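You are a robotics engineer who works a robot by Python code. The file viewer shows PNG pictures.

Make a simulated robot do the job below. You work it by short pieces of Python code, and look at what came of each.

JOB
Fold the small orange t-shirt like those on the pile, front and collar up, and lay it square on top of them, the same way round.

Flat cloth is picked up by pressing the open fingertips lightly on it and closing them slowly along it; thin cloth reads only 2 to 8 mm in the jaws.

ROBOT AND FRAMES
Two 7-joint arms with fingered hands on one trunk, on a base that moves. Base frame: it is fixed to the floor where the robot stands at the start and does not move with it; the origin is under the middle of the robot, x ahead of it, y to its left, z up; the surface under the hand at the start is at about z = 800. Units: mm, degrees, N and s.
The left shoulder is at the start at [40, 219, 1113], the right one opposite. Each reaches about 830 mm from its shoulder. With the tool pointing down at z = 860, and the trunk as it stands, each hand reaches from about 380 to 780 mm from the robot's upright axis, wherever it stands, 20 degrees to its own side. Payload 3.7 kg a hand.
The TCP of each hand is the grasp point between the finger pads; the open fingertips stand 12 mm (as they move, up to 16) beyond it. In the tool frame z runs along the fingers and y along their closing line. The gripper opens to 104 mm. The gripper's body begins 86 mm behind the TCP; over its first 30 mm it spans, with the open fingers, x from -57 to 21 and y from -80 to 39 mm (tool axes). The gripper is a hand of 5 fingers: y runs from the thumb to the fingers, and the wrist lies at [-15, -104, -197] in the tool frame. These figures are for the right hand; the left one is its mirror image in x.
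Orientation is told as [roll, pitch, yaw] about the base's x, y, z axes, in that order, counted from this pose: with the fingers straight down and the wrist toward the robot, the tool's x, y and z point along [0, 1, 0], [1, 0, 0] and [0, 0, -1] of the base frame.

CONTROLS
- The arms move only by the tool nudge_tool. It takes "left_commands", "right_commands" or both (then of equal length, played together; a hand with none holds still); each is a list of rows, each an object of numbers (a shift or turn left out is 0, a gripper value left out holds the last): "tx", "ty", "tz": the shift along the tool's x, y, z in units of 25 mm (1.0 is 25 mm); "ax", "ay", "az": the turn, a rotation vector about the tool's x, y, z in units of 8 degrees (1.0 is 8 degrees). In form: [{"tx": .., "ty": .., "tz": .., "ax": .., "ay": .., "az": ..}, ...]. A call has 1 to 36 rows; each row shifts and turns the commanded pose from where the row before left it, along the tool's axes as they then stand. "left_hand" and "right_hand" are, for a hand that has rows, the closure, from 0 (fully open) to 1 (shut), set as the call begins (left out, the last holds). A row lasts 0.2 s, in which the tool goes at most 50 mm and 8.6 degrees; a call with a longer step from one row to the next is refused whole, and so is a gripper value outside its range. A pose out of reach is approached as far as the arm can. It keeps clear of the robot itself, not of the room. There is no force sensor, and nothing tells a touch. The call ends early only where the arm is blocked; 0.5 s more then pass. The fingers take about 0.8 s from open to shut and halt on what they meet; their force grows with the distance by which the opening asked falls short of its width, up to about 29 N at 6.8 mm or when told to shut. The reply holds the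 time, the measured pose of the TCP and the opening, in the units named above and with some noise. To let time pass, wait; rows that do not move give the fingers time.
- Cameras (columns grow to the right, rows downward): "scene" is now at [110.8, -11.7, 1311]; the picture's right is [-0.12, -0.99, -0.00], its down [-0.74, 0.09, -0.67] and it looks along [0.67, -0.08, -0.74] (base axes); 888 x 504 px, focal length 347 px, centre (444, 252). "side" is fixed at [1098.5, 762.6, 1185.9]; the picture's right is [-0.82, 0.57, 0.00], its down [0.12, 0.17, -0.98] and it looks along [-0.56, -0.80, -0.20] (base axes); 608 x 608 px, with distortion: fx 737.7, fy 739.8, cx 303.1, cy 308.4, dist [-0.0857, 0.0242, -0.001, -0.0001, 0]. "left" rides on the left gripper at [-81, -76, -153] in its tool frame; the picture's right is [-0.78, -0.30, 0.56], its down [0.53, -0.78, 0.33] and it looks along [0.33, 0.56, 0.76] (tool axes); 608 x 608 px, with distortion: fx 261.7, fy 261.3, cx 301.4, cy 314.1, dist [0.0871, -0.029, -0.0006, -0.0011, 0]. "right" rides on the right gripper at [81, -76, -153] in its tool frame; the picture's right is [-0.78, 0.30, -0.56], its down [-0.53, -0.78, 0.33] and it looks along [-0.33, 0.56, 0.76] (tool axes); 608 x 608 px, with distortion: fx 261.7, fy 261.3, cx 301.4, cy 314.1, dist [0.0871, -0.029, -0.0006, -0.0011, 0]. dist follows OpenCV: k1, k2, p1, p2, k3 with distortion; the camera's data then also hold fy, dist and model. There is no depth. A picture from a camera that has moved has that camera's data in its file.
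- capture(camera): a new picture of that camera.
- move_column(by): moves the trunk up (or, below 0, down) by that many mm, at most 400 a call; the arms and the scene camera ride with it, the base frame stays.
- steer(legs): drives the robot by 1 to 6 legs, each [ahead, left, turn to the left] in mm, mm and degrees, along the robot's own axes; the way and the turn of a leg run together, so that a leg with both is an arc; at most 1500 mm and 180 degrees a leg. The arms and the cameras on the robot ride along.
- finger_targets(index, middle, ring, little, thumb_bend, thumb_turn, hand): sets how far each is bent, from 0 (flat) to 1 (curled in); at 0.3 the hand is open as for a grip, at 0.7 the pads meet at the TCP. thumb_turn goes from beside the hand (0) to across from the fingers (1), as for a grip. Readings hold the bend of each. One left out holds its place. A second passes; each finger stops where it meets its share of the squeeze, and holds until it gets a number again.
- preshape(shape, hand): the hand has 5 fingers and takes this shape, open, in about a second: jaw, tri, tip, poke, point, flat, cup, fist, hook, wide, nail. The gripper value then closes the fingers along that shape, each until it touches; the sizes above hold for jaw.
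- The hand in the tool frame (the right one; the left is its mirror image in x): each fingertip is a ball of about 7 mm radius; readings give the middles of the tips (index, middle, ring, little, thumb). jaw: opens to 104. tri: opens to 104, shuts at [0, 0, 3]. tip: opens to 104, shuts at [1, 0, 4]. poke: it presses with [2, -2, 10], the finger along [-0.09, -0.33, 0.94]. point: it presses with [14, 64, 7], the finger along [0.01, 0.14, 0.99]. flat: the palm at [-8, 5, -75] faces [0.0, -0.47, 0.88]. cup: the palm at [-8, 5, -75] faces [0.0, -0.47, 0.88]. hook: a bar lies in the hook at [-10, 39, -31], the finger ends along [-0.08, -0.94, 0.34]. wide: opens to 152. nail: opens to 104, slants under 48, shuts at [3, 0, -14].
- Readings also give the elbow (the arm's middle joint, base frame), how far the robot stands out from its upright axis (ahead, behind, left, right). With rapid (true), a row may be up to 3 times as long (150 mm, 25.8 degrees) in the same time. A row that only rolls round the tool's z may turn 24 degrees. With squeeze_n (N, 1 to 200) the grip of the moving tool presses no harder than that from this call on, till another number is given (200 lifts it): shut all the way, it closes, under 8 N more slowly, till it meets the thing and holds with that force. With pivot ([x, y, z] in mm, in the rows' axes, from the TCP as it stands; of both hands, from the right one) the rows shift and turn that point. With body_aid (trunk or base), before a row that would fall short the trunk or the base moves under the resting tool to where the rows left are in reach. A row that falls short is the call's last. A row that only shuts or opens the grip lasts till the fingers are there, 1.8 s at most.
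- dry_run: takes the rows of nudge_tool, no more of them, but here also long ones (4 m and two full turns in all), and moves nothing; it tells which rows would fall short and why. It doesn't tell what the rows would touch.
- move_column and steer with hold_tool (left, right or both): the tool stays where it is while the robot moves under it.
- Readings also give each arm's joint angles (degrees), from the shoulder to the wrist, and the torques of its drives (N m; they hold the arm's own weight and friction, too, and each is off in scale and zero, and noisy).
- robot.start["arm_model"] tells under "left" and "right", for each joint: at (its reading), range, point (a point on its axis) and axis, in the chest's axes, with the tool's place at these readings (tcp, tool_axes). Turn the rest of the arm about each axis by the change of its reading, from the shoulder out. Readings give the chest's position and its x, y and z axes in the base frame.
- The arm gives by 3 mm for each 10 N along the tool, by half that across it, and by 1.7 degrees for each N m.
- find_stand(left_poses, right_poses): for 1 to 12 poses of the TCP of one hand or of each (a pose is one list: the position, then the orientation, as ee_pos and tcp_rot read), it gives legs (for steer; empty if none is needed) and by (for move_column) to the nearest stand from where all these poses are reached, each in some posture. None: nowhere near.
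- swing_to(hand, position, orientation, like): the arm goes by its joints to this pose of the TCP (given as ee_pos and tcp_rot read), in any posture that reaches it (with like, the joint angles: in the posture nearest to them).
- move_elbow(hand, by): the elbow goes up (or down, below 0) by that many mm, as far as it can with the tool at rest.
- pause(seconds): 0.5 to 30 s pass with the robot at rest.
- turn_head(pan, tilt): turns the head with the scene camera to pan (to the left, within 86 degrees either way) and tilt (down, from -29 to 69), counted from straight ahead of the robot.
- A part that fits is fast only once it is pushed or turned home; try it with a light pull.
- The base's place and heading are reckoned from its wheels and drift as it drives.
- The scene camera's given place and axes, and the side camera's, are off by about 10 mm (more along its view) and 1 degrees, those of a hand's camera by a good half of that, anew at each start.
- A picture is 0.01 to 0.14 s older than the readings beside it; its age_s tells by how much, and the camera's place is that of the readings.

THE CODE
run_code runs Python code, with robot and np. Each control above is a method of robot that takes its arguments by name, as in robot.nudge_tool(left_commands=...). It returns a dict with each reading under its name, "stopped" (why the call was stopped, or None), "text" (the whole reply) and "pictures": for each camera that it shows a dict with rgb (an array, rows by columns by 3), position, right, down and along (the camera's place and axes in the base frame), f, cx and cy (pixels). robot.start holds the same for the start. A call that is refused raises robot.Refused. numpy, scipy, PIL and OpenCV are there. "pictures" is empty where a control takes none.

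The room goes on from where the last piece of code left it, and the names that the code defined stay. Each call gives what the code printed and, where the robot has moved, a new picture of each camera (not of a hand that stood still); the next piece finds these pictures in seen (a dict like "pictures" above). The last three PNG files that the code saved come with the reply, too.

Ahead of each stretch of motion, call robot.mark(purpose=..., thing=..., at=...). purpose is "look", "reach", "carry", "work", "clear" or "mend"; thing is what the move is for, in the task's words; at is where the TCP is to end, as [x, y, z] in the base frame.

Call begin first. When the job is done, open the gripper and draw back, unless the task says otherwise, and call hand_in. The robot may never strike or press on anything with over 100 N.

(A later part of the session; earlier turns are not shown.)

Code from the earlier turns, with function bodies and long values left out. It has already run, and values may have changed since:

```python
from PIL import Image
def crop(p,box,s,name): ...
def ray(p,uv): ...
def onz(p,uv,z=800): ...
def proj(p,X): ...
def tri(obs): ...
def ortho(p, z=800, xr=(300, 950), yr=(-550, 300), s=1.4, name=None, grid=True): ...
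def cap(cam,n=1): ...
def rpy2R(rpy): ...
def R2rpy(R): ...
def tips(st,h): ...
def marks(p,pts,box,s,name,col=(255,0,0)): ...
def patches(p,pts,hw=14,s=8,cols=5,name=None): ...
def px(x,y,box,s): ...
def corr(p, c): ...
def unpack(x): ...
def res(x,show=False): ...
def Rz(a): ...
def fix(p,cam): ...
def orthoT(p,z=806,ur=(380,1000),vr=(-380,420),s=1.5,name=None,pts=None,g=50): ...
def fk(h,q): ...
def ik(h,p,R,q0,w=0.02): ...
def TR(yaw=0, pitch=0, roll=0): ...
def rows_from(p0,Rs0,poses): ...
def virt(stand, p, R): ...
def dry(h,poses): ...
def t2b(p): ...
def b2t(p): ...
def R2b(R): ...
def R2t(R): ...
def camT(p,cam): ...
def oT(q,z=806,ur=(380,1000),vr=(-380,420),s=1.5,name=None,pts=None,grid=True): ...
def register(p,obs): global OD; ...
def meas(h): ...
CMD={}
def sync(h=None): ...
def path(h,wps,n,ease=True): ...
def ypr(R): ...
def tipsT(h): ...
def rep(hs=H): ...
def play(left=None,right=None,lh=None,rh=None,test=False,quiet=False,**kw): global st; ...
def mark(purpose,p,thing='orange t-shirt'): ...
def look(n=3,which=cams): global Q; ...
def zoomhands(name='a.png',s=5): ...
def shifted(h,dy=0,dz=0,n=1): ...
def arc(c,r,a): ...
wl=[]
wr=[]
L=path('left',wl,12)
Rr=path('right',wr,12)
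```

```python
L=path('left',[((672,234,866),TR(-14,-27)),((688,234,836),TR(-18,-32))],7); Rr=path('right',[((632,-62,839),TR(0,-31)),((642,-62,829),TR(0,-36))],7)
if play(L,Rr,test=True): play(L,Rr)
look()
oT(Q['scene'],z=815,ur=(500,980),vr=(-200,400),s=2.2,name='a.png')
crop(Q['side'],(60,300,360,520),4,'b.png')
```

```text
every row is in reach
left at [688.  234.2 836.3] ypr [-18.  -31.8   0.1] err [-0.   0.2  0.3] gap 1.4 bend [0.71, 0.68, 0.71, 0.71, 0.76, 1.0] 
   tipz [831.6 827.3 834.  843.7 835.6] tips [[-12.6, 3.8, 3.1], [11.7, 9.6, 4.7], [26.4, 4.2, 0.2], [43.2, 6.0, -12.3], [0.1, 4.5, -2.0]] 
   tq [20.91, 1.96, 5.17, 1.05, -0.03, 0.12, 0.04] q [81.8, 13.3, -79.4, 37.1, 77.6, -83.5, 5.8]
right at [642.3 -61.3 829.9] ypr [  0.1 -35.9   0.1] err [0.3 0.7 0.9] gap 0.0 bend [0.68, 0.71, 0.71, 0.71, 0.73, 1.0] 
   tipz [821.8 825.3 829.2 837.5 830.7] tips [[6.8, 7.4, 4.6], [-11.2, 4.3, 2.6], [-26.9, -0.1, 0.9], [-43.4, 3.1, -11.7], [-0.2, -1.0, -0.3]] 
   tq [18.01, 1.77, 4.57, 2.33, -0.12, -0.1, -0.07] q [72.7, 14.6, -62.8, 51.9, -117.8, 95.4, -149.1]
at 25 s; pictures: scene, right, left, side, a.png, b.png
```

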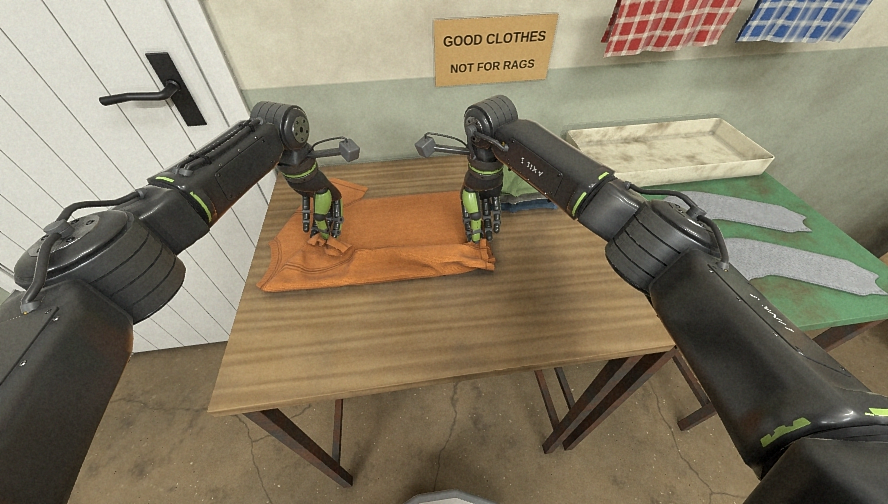

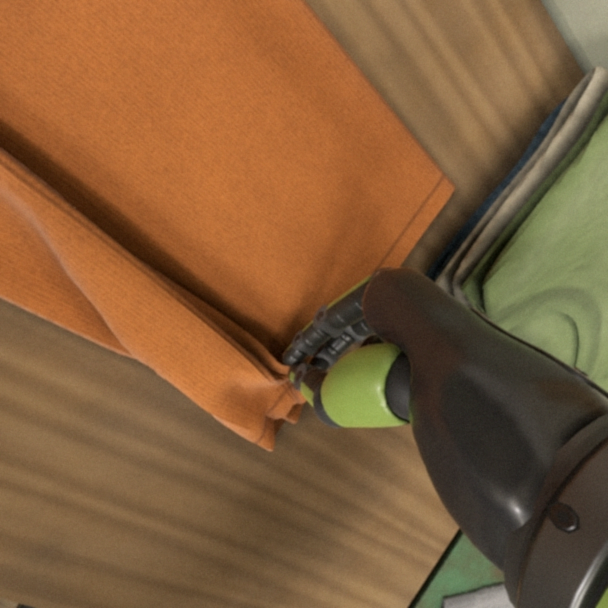

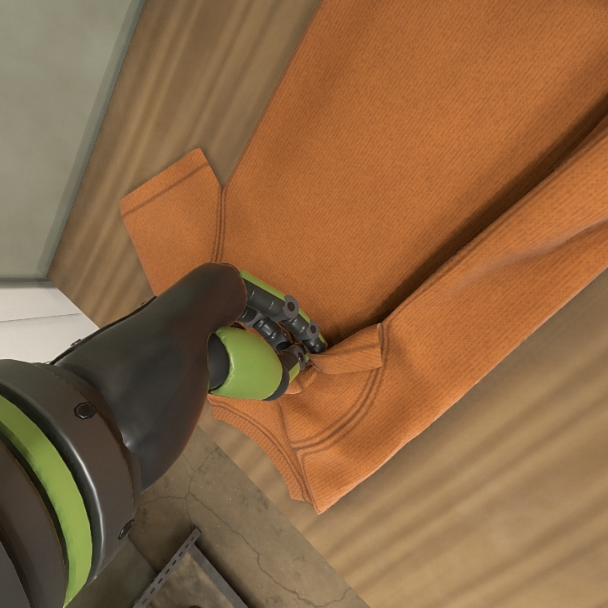

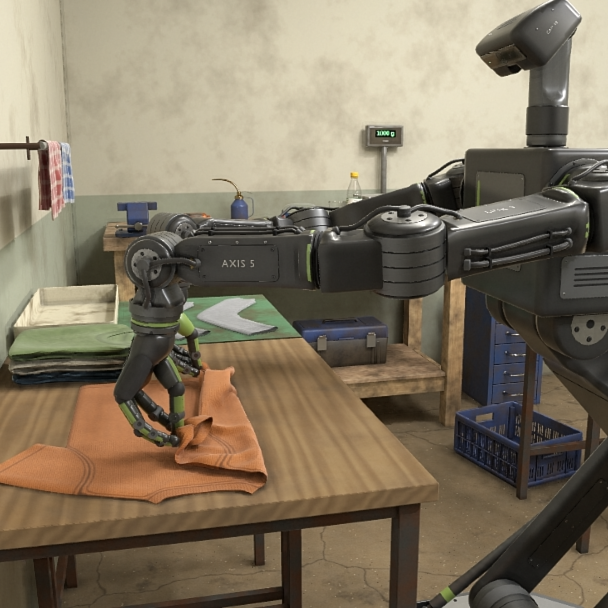

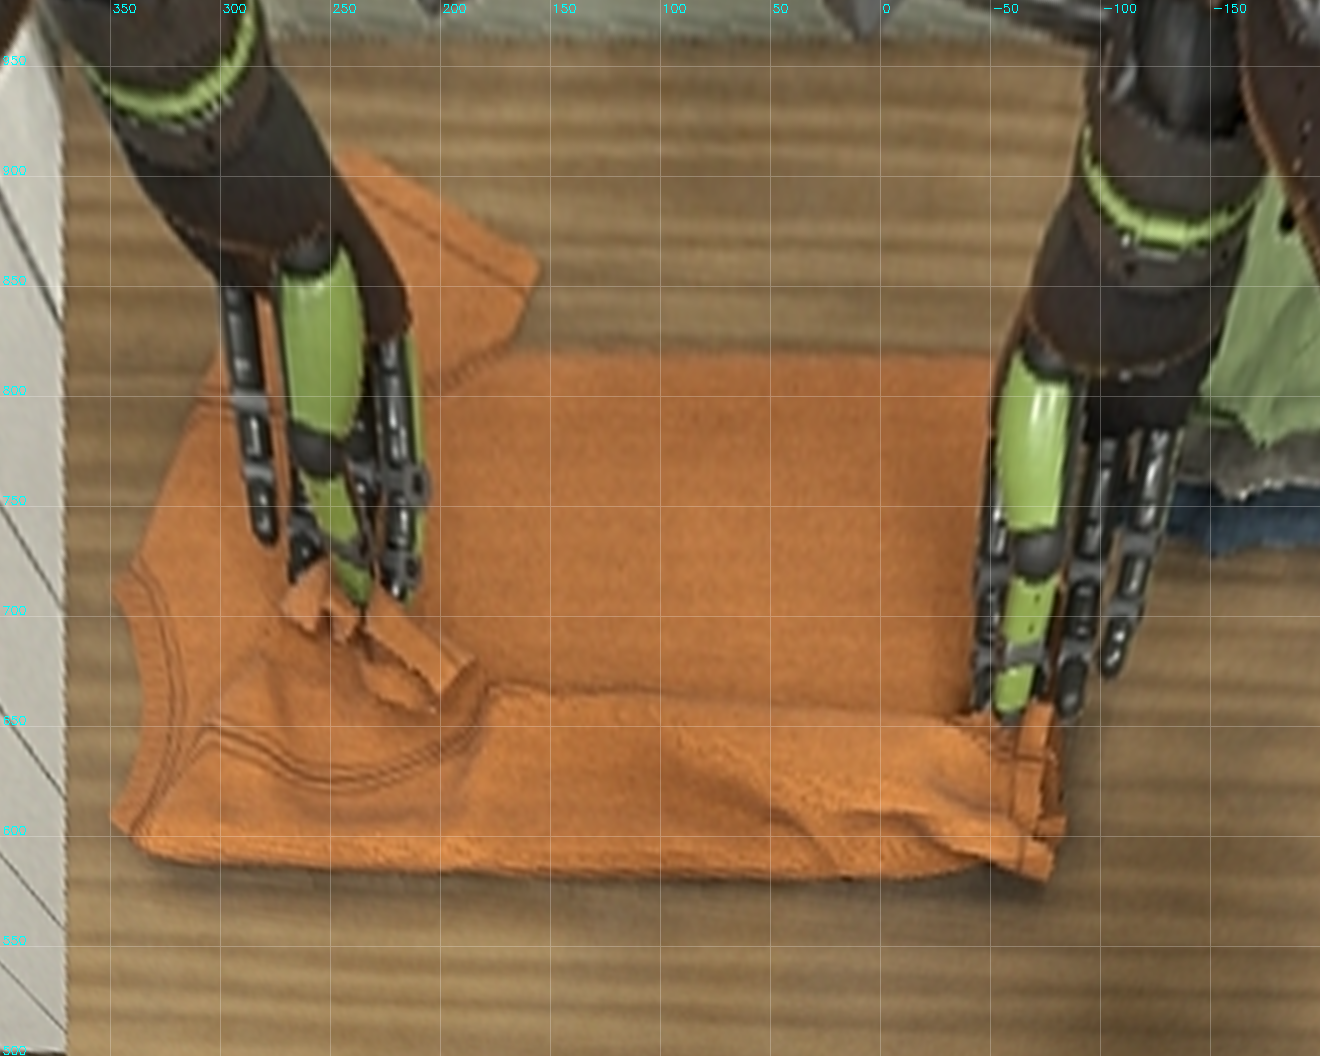

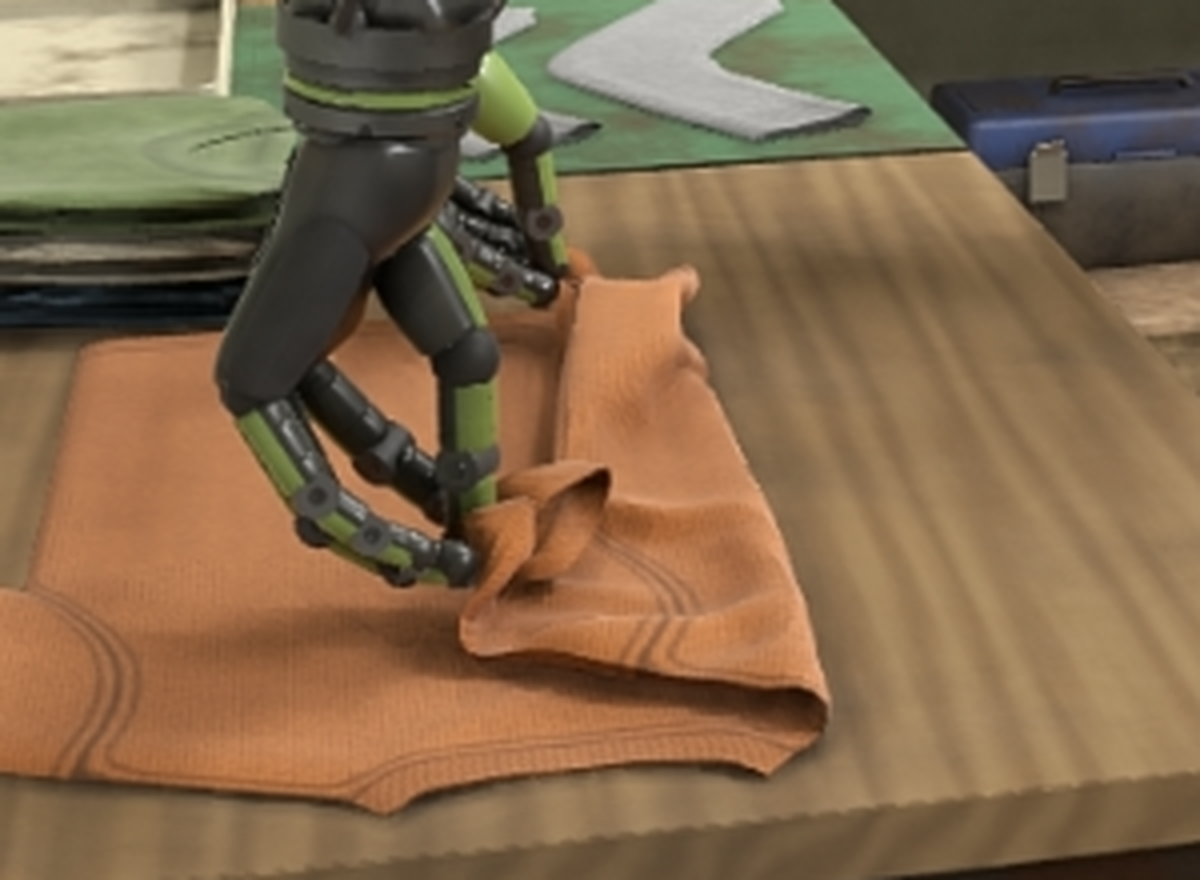

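```python
mark('clear',(755,230,860))
L=[CMD['left']]+path('left',[((706,234,832),TR(-18,-22)),((735,231,830),TR(-18,-8)),((757,228,862),TR(-18,0))],9)
Rr=[CMD['right']]+path('right',[((656,-60,826),TR(0,-26)),((673,-52,828),TR(0,-14)),((683,-40,865),TR(0,-4))],9)
if play(L,Rr,test=True): play(L,Rr,lh=0.78,rh=0.78)
look()
oT(Q['scene'],z=812,ur=(500,980),vr=(-200,400),s=2.2,name='a.png')
crop(Q['side'],(20,300,320,520),4,'b.png')
```

```text
every row is in reach
left at [756.5 228.6 862.9] ypr [-17.9   0.2  -0.3] err [-0.5  0.6  0.9] gap 22.4 bend [0.61, 0.61, 0.61, 0.61, 0.62, 1.0] 
   tipz [859.  859.  863.2 874.6 860.3] tips [[-5.6, 17.9, 4.0], [11.3, 18.9, 3.9], [27.2, 18.5, -0.4], [41.2, 20.8, -11.8], [-0.5, -19.5, 2.5]] 
   tq [20.2, 1.87, 7.27, 1.11, -0.09, 0.72, -0.01] q [78.5, 27.9, -77.5, 61.8, 66.6, -55.5, 18.9]
right at [683.9 -39.6 865.2] ypr [-0.2 -4.2 -0.1] err [0.9 0.4 0.2] gap 24.5 bend [0.61, 0.62, 0.61, 0.61, 0.61, 1.0] 
   tipz [859.9 859.6 864.3 875.7 863.9] tips [[6.2, 19.0, 3.9], [-10.7, 17.9, 4.3], [-26.6, 19.0, -0.4], [-43.3, 21.8, -12.1], [-0.1, -19.7, 2.8]] 
   tq [16.63, 0.94, 6.31, 2.33, -0.56, -0.3, -0.07] q [68.7, 23.8, -63.7, 81.1, -137.3, 81.1, -131.4]
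at 28 s; pictures: scene, right, left, side, a.png, b.png
```

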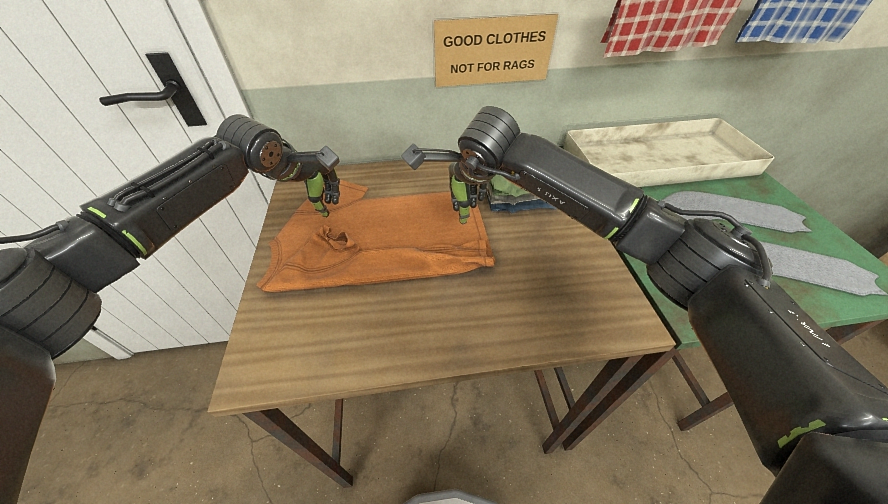

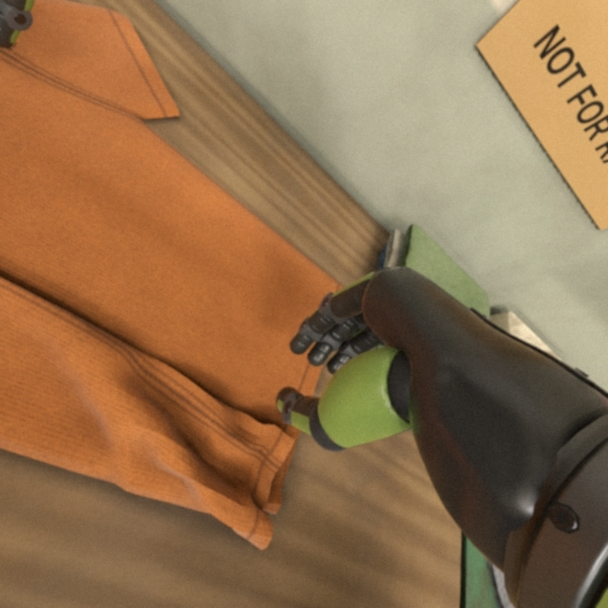

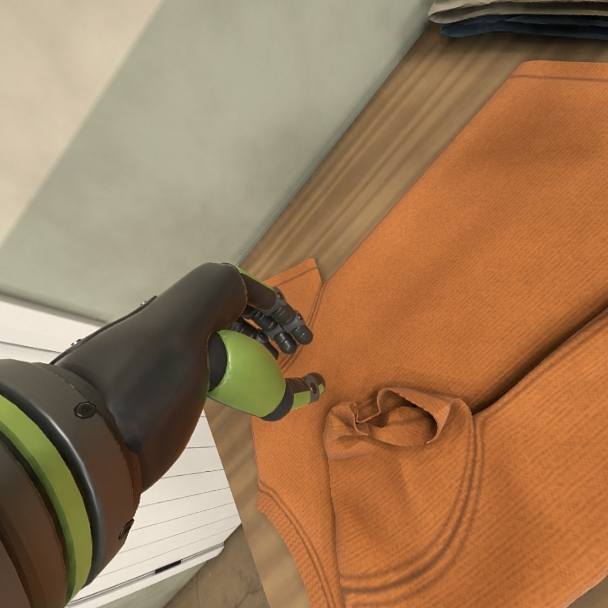

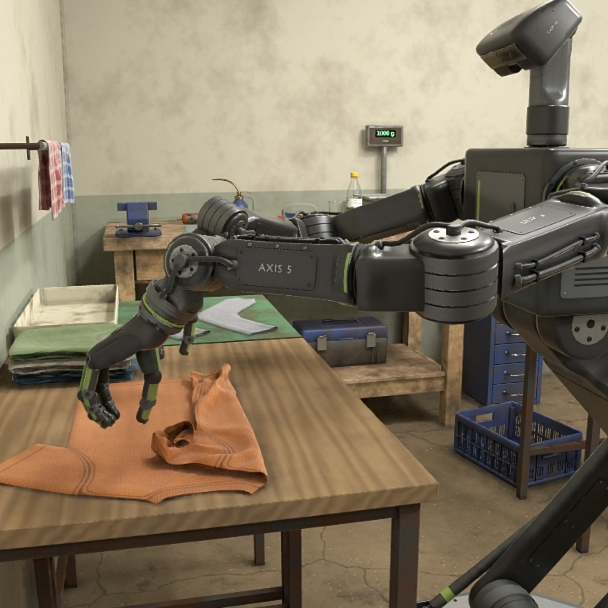

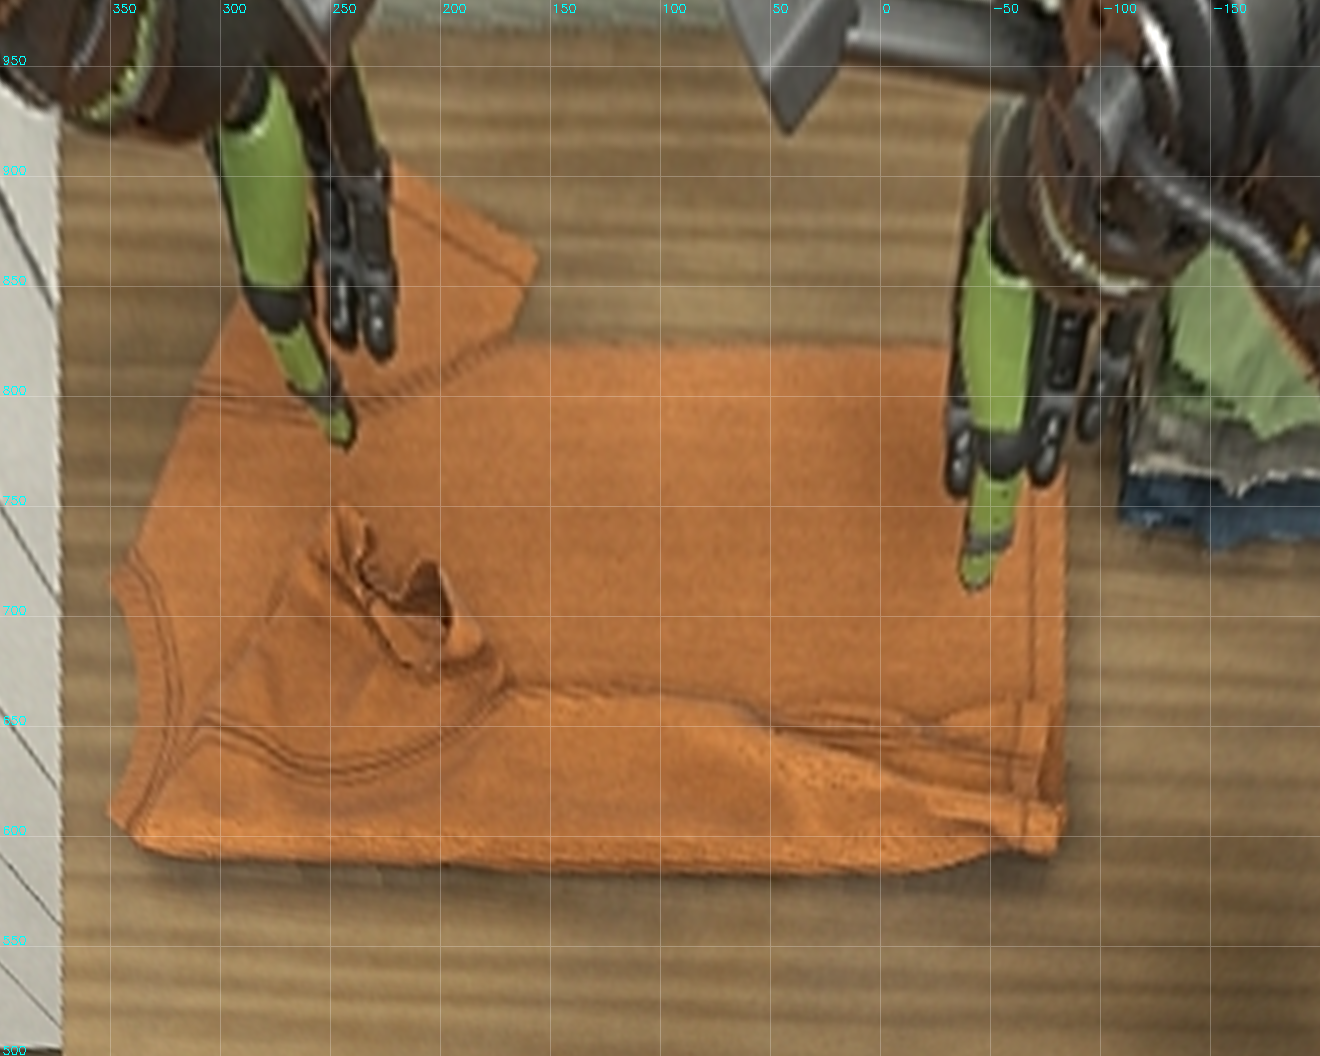

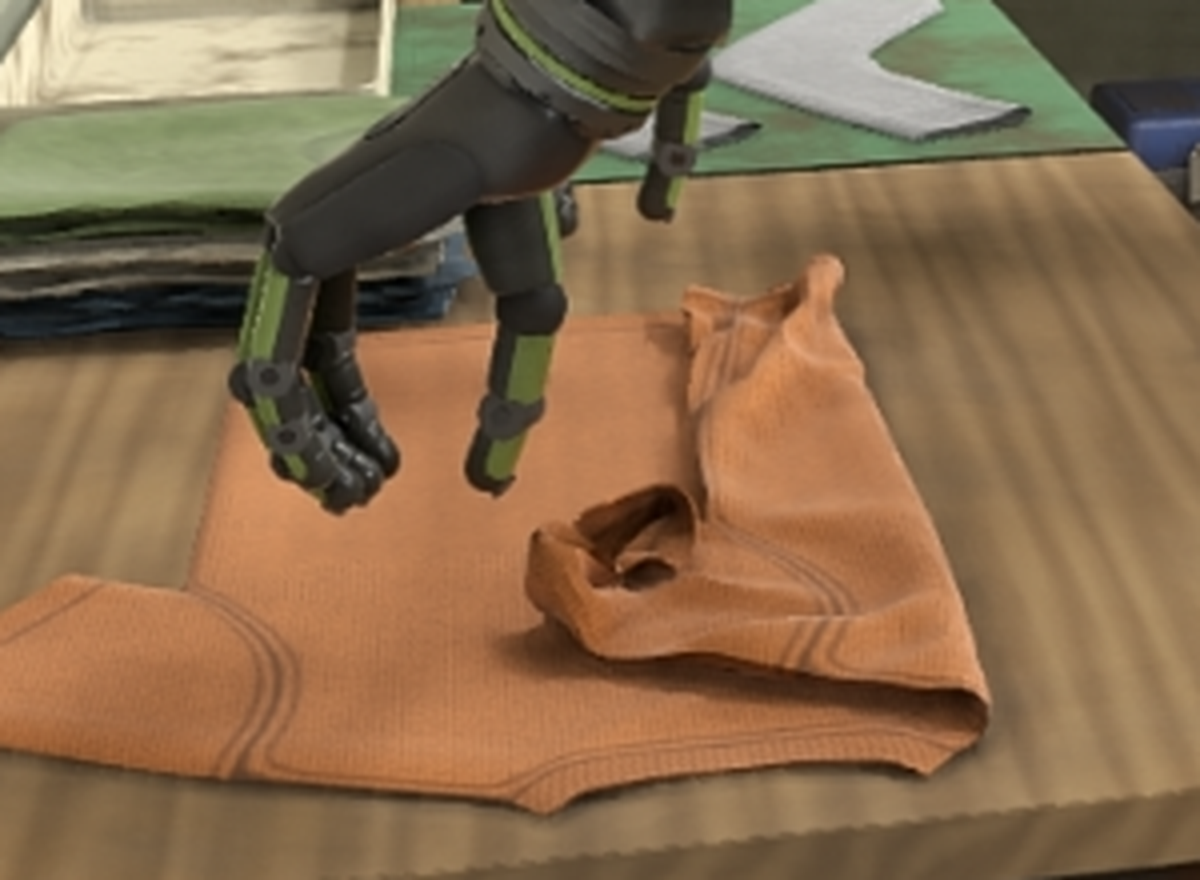

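```python
crop(Q['scene'],(420,225,510,285),12,'a.png')
crop(Q['right'],(100,340,340,570),4,'b.png')
crop(Q['left'],(290,350,510,520),5,'c.png')
print('pleat',tri([(Q['side'],(226,364)),(Q['right'],(265,547))]), tri([(Q['side'],(226,364)),(Q['scene'],(493,262))]))
print('ridge',tri([(Q['side'],(193,372)),(Q['right'],(297,428))]))
print('sleeve far lip',tri([(Q['side'],(187,421.5)),(Q['left'],(440,402))]),tri([(Q['side'],(154,432)),(Q['left'],(345,403))]))
print('sleeve near lip',tri([(Q['side'],(178,439)),(Q['left'],(410,445))]))
```

```text
pleat (array([589.07, -78.59, 829.26]), [np.float64(1.1), np.float64(1.1)]) (array([587.56, -75.48, 829.56]), [np.float64(1.0), np.float64(1.0)])
ridge (array([652.03, -73.82, 823.49]), [np.float64(8.2), np.float64(8.2)])
sleeve far lip (array([678.98, 185.68, 834.26]), [np.float64(5.0), np.float64(5.0)]) (array([719.98, 230.74, 840.87]), [np.float64(1.8), np.float64(1.8)])
sleeve near lip (array([684.36, 218.85, 822.78]), [np.float64(4.2), np.float64(4.2)])
at 28 s; pictures: a.png, b.png, c.png
```

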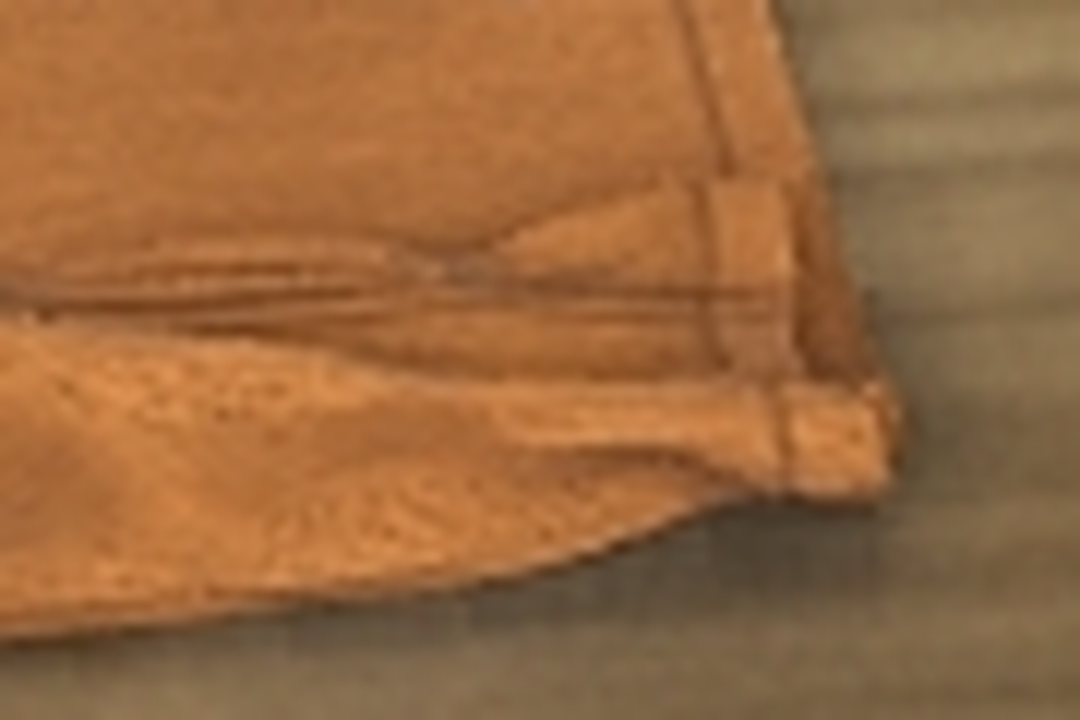

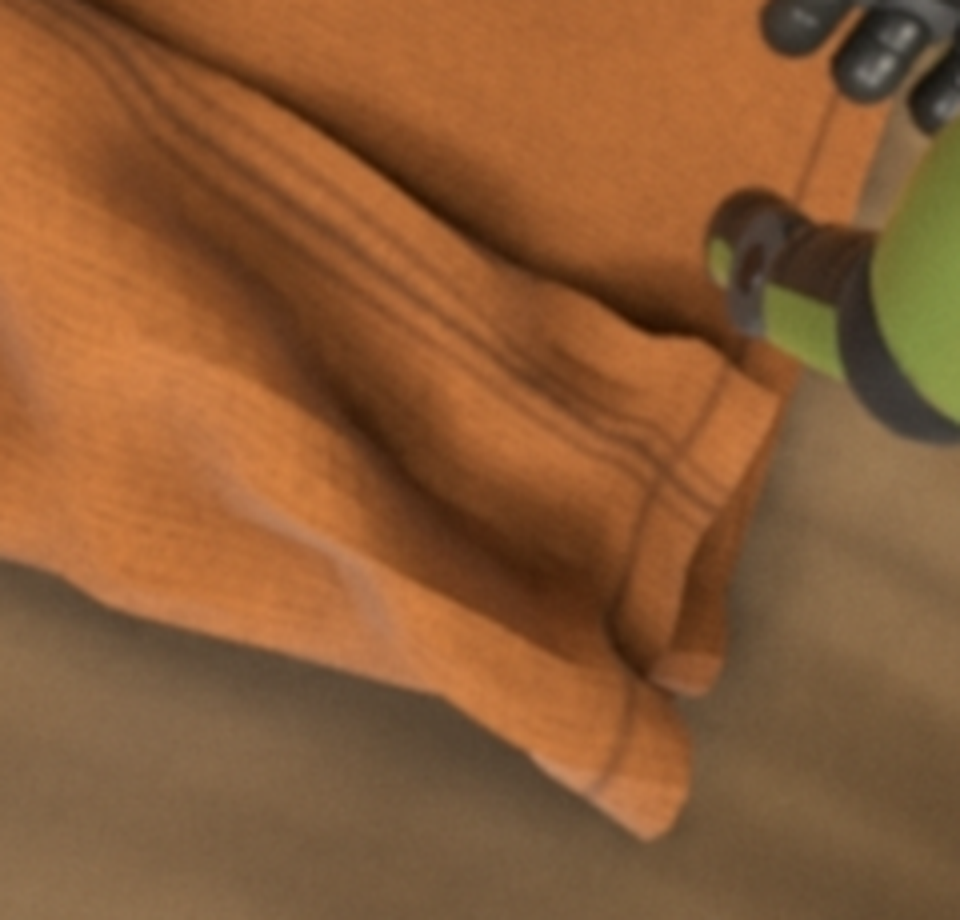

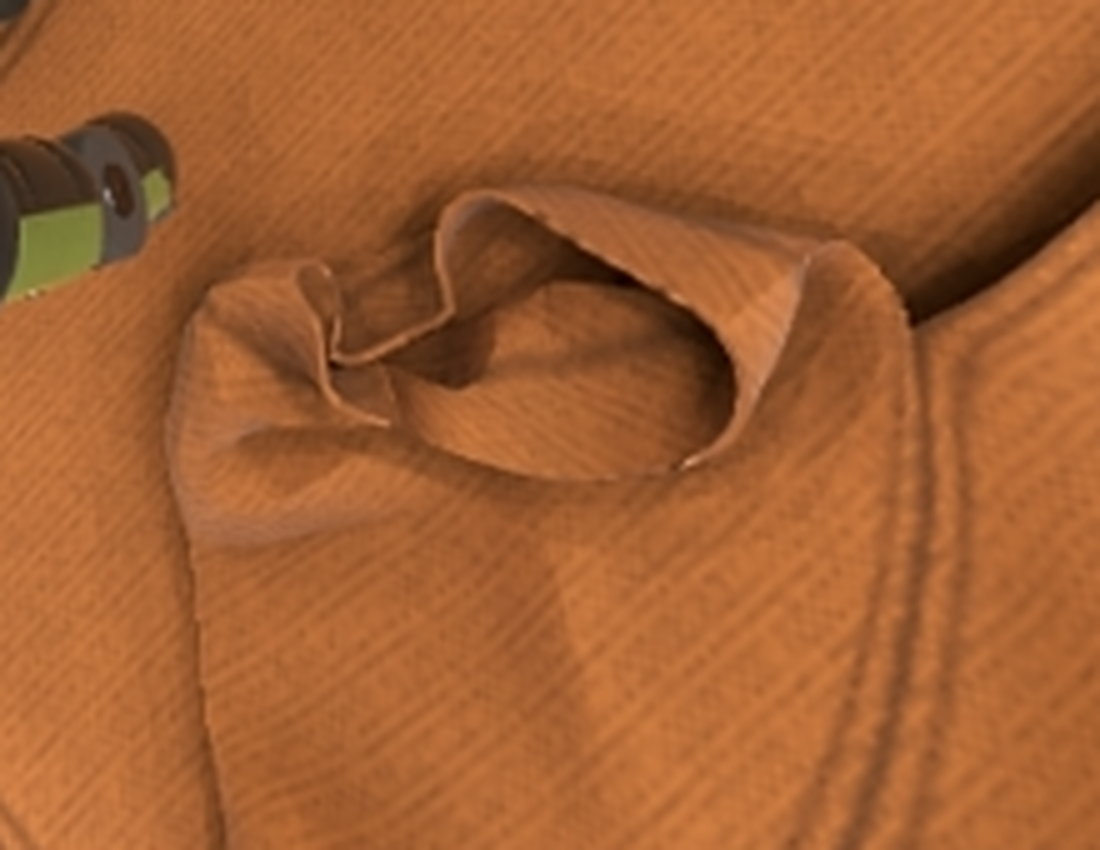

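```python
def bytips(h,p,R,c):
    # TCP pose that puts the middle fingertip's lowest point at p
    off=np.array([11 if h=='left' else -11,52*(1-c)+7,4.2]); return (np.array(p,float)+[0,0,7]-R@off,R)
c=0.1; RL=TR(-25,-7); RR=TR(0,-7)
mark('work',bytips('left',(755,193,812),RL,c)[0])
L1=path('left',[bytips('left',(715,222,868),TR(-21,-3),c),bytips('left',(655,238,850),RL,c),bytips('left',(648,241,815),RL,c)],9)
R1=path('right',[bytips('right',(640,-55,858),RR,c),bytips('right',(572,-60,840),RR,c),bytips('right',(566,-60,808),RR,c)],9)
keep=dict(CMD); CMD['left']=L1[-1];CMD['right']=R1[-1]
L2=path('left',[bytips('left',(665,234,809),RL,c),bytips('left',(700,218,808),RL,c),bytips('left',(735,202,808),RL,c),bytips('left',(760,191,812),RL,c),bytips('left',(785,190,845),RL,c)],14)
R2=path('right',[bytips('right',(590,-60,806),RR,c),bytips('right',(615,-60,803.5),RR,c),bytips('right',(645,-60,802),RR,c),bytips('right',(672,-59,805),RR,c),bytips('right',(690,-50,845),RR,c)],14)
CMD.update(keep)
if play(L1+L2,R1+R2,test=True): play(L1+L2,R1+R2,lh=c,rh=c)
look()
oT(Q['scene'],z=812,ur=(500,980),vr=(-200,400),s=2.2,name='a.png')
crop(Q['side'],(20,300,320,520),4,'b.png')
```

```text
every row is in reach
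left at [731.9 203.2 863.5] ypr [-25.1  -7.1  -0.2] err [-0.6  0.8  0.8] gap 92.1 bend [0.34, 0.34, 0.34, 0.34, 0.35, 0.98] 
   tipz [852.8 852.9 857.4 873.7 868.1] tips [[-6.1, 53.7, 4.1], [10.7, 54.3, 3.9], [28.0, 54.3, -0.7], [42.3, 53.8, -17.1], [0.2, -55.0, 2.2]] 
   tq [20.57, 1.87, 6.93, 1.46, -0.14, 0.67, 0.05] q [80.1, 24.2, -77.8, 59.4, 72.8, -62.7, 10.9]
right at [637.5 -38.7 863.4] ypr [-0.2 -7.1 -0.1] err [0.3 0.3 0.7] gap 95.2 bend [0.33, 0.34, 0.34, 0.35, 0.33, 0.98] 
   tipz [852.7 853.2 856.7 872.8 867.8] tips [[5.5, 54.2, 4.0], [-11.0, 52.8, 3.7], [-27.7, 53.8, 0.1], [-43.6, 52.0, -15.9], [0.6, -54.9, 2.4]] 
   tq [16.2, 0.77, 6.0, 2.7, -0.52, -0.38, 0.03] q [67.0, 27.5, -64.0, 91.4, -135.3, 86.9, -126.4]
at 34 s; pictures: scene, right, left, side, a.png, b.png
```

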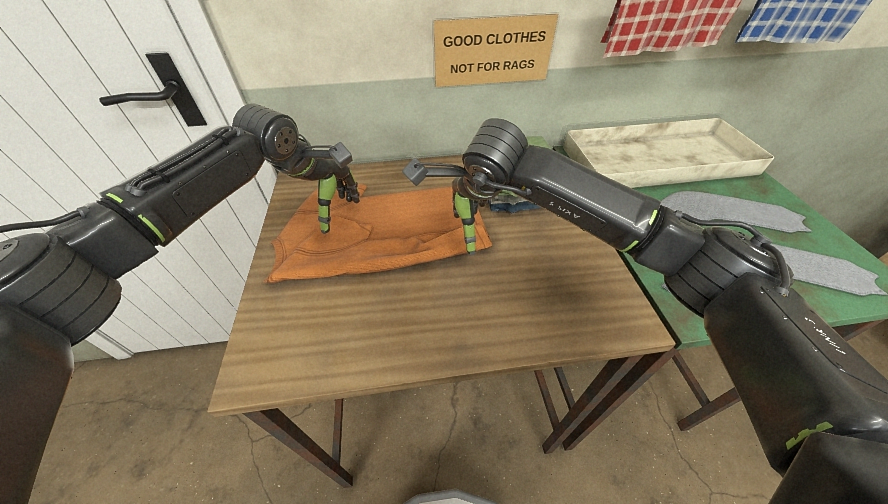

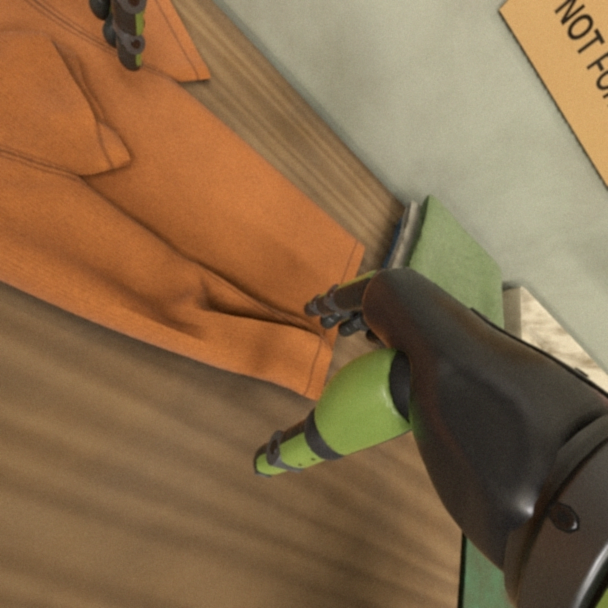

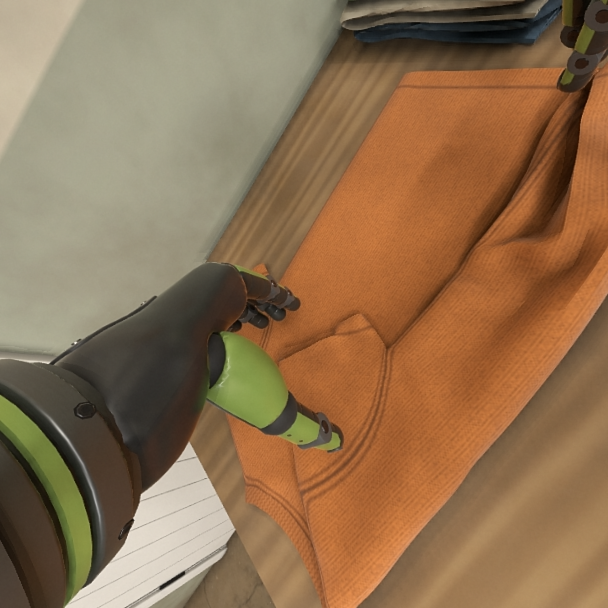

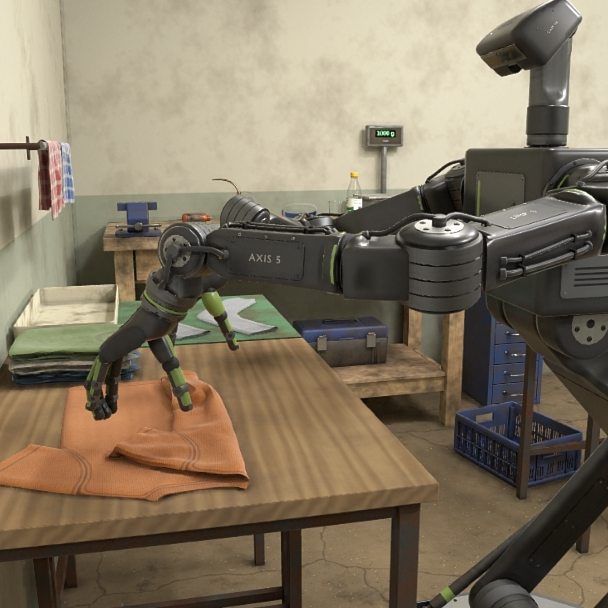

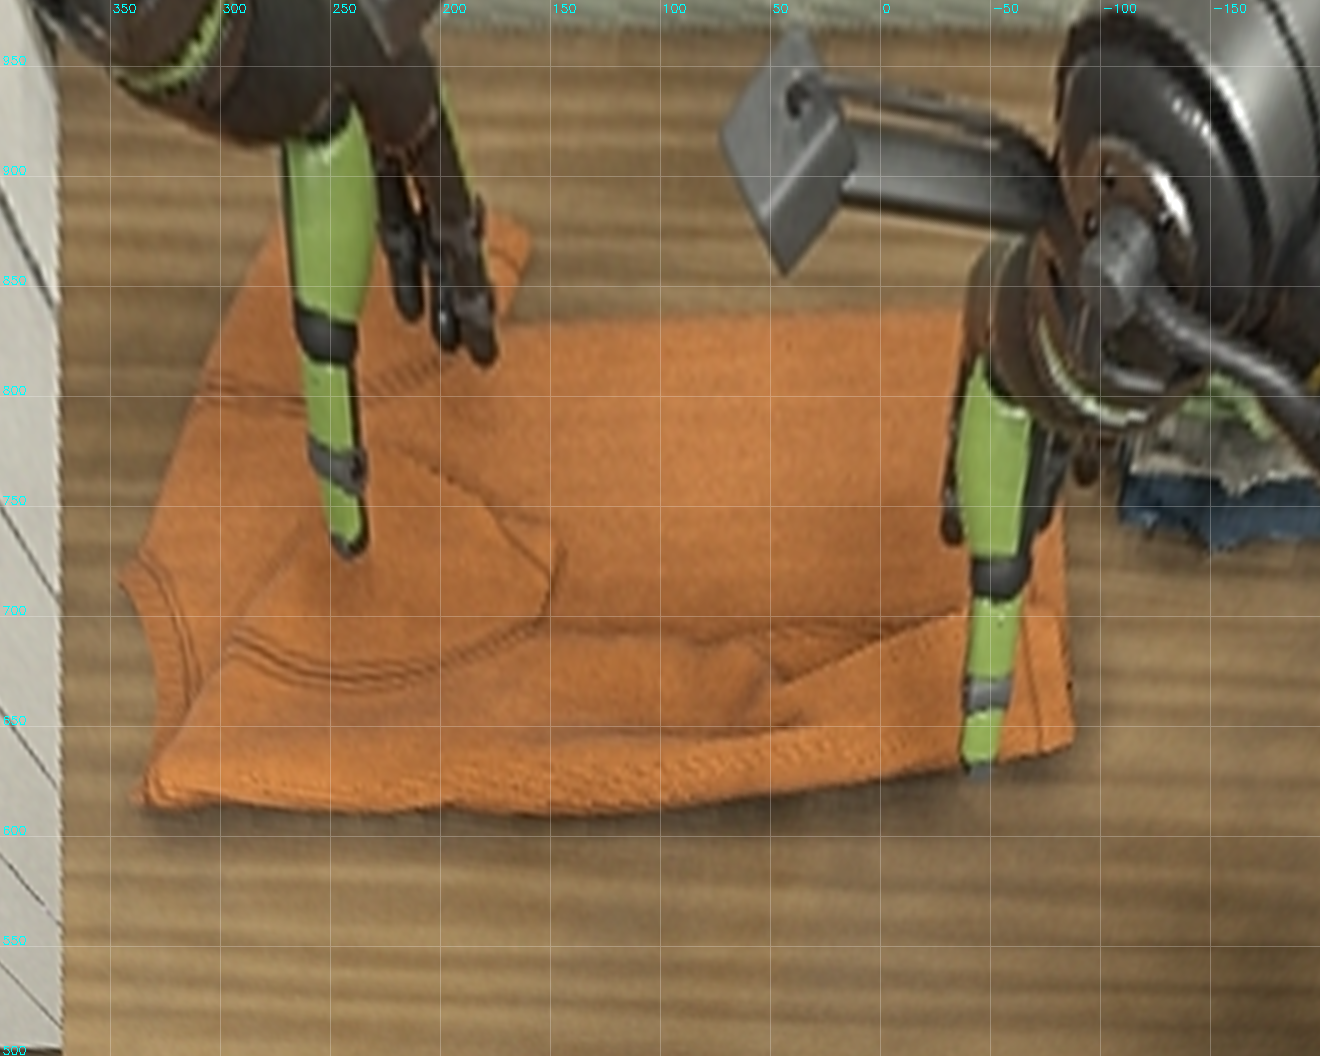

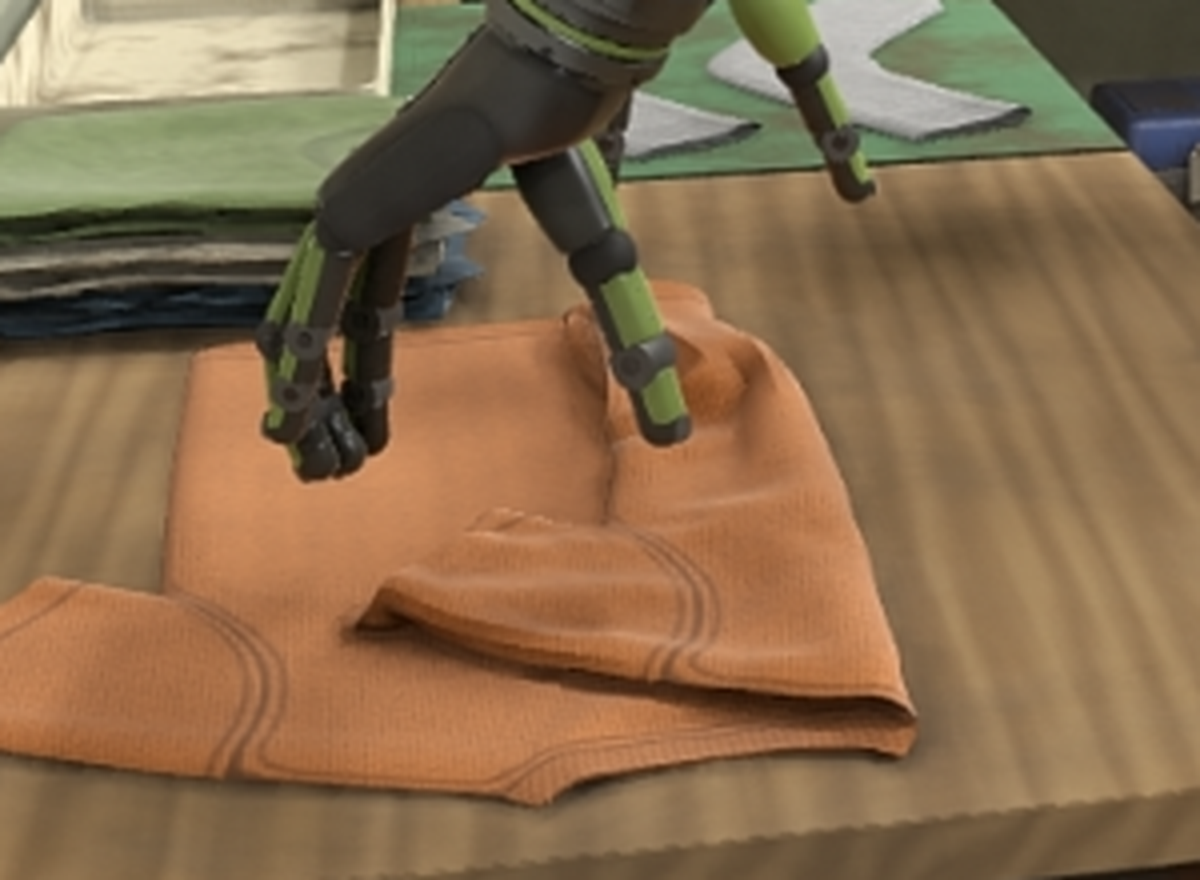

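```python
a=oT(Q['left'],z=812,ur=(560,900),vr=(-120,380),s=2.6)
Image.fromarray(a).save('a.png')
oT(Q['right'],z=812,ur=(560,900),vr=(-120,380),s=2.6,name='b.png')
crop(Q['scene'],(255,180,505,295),5.6,'c.png')
```

```text
at 34 s; pictures: a.png, b.png, c.png
```

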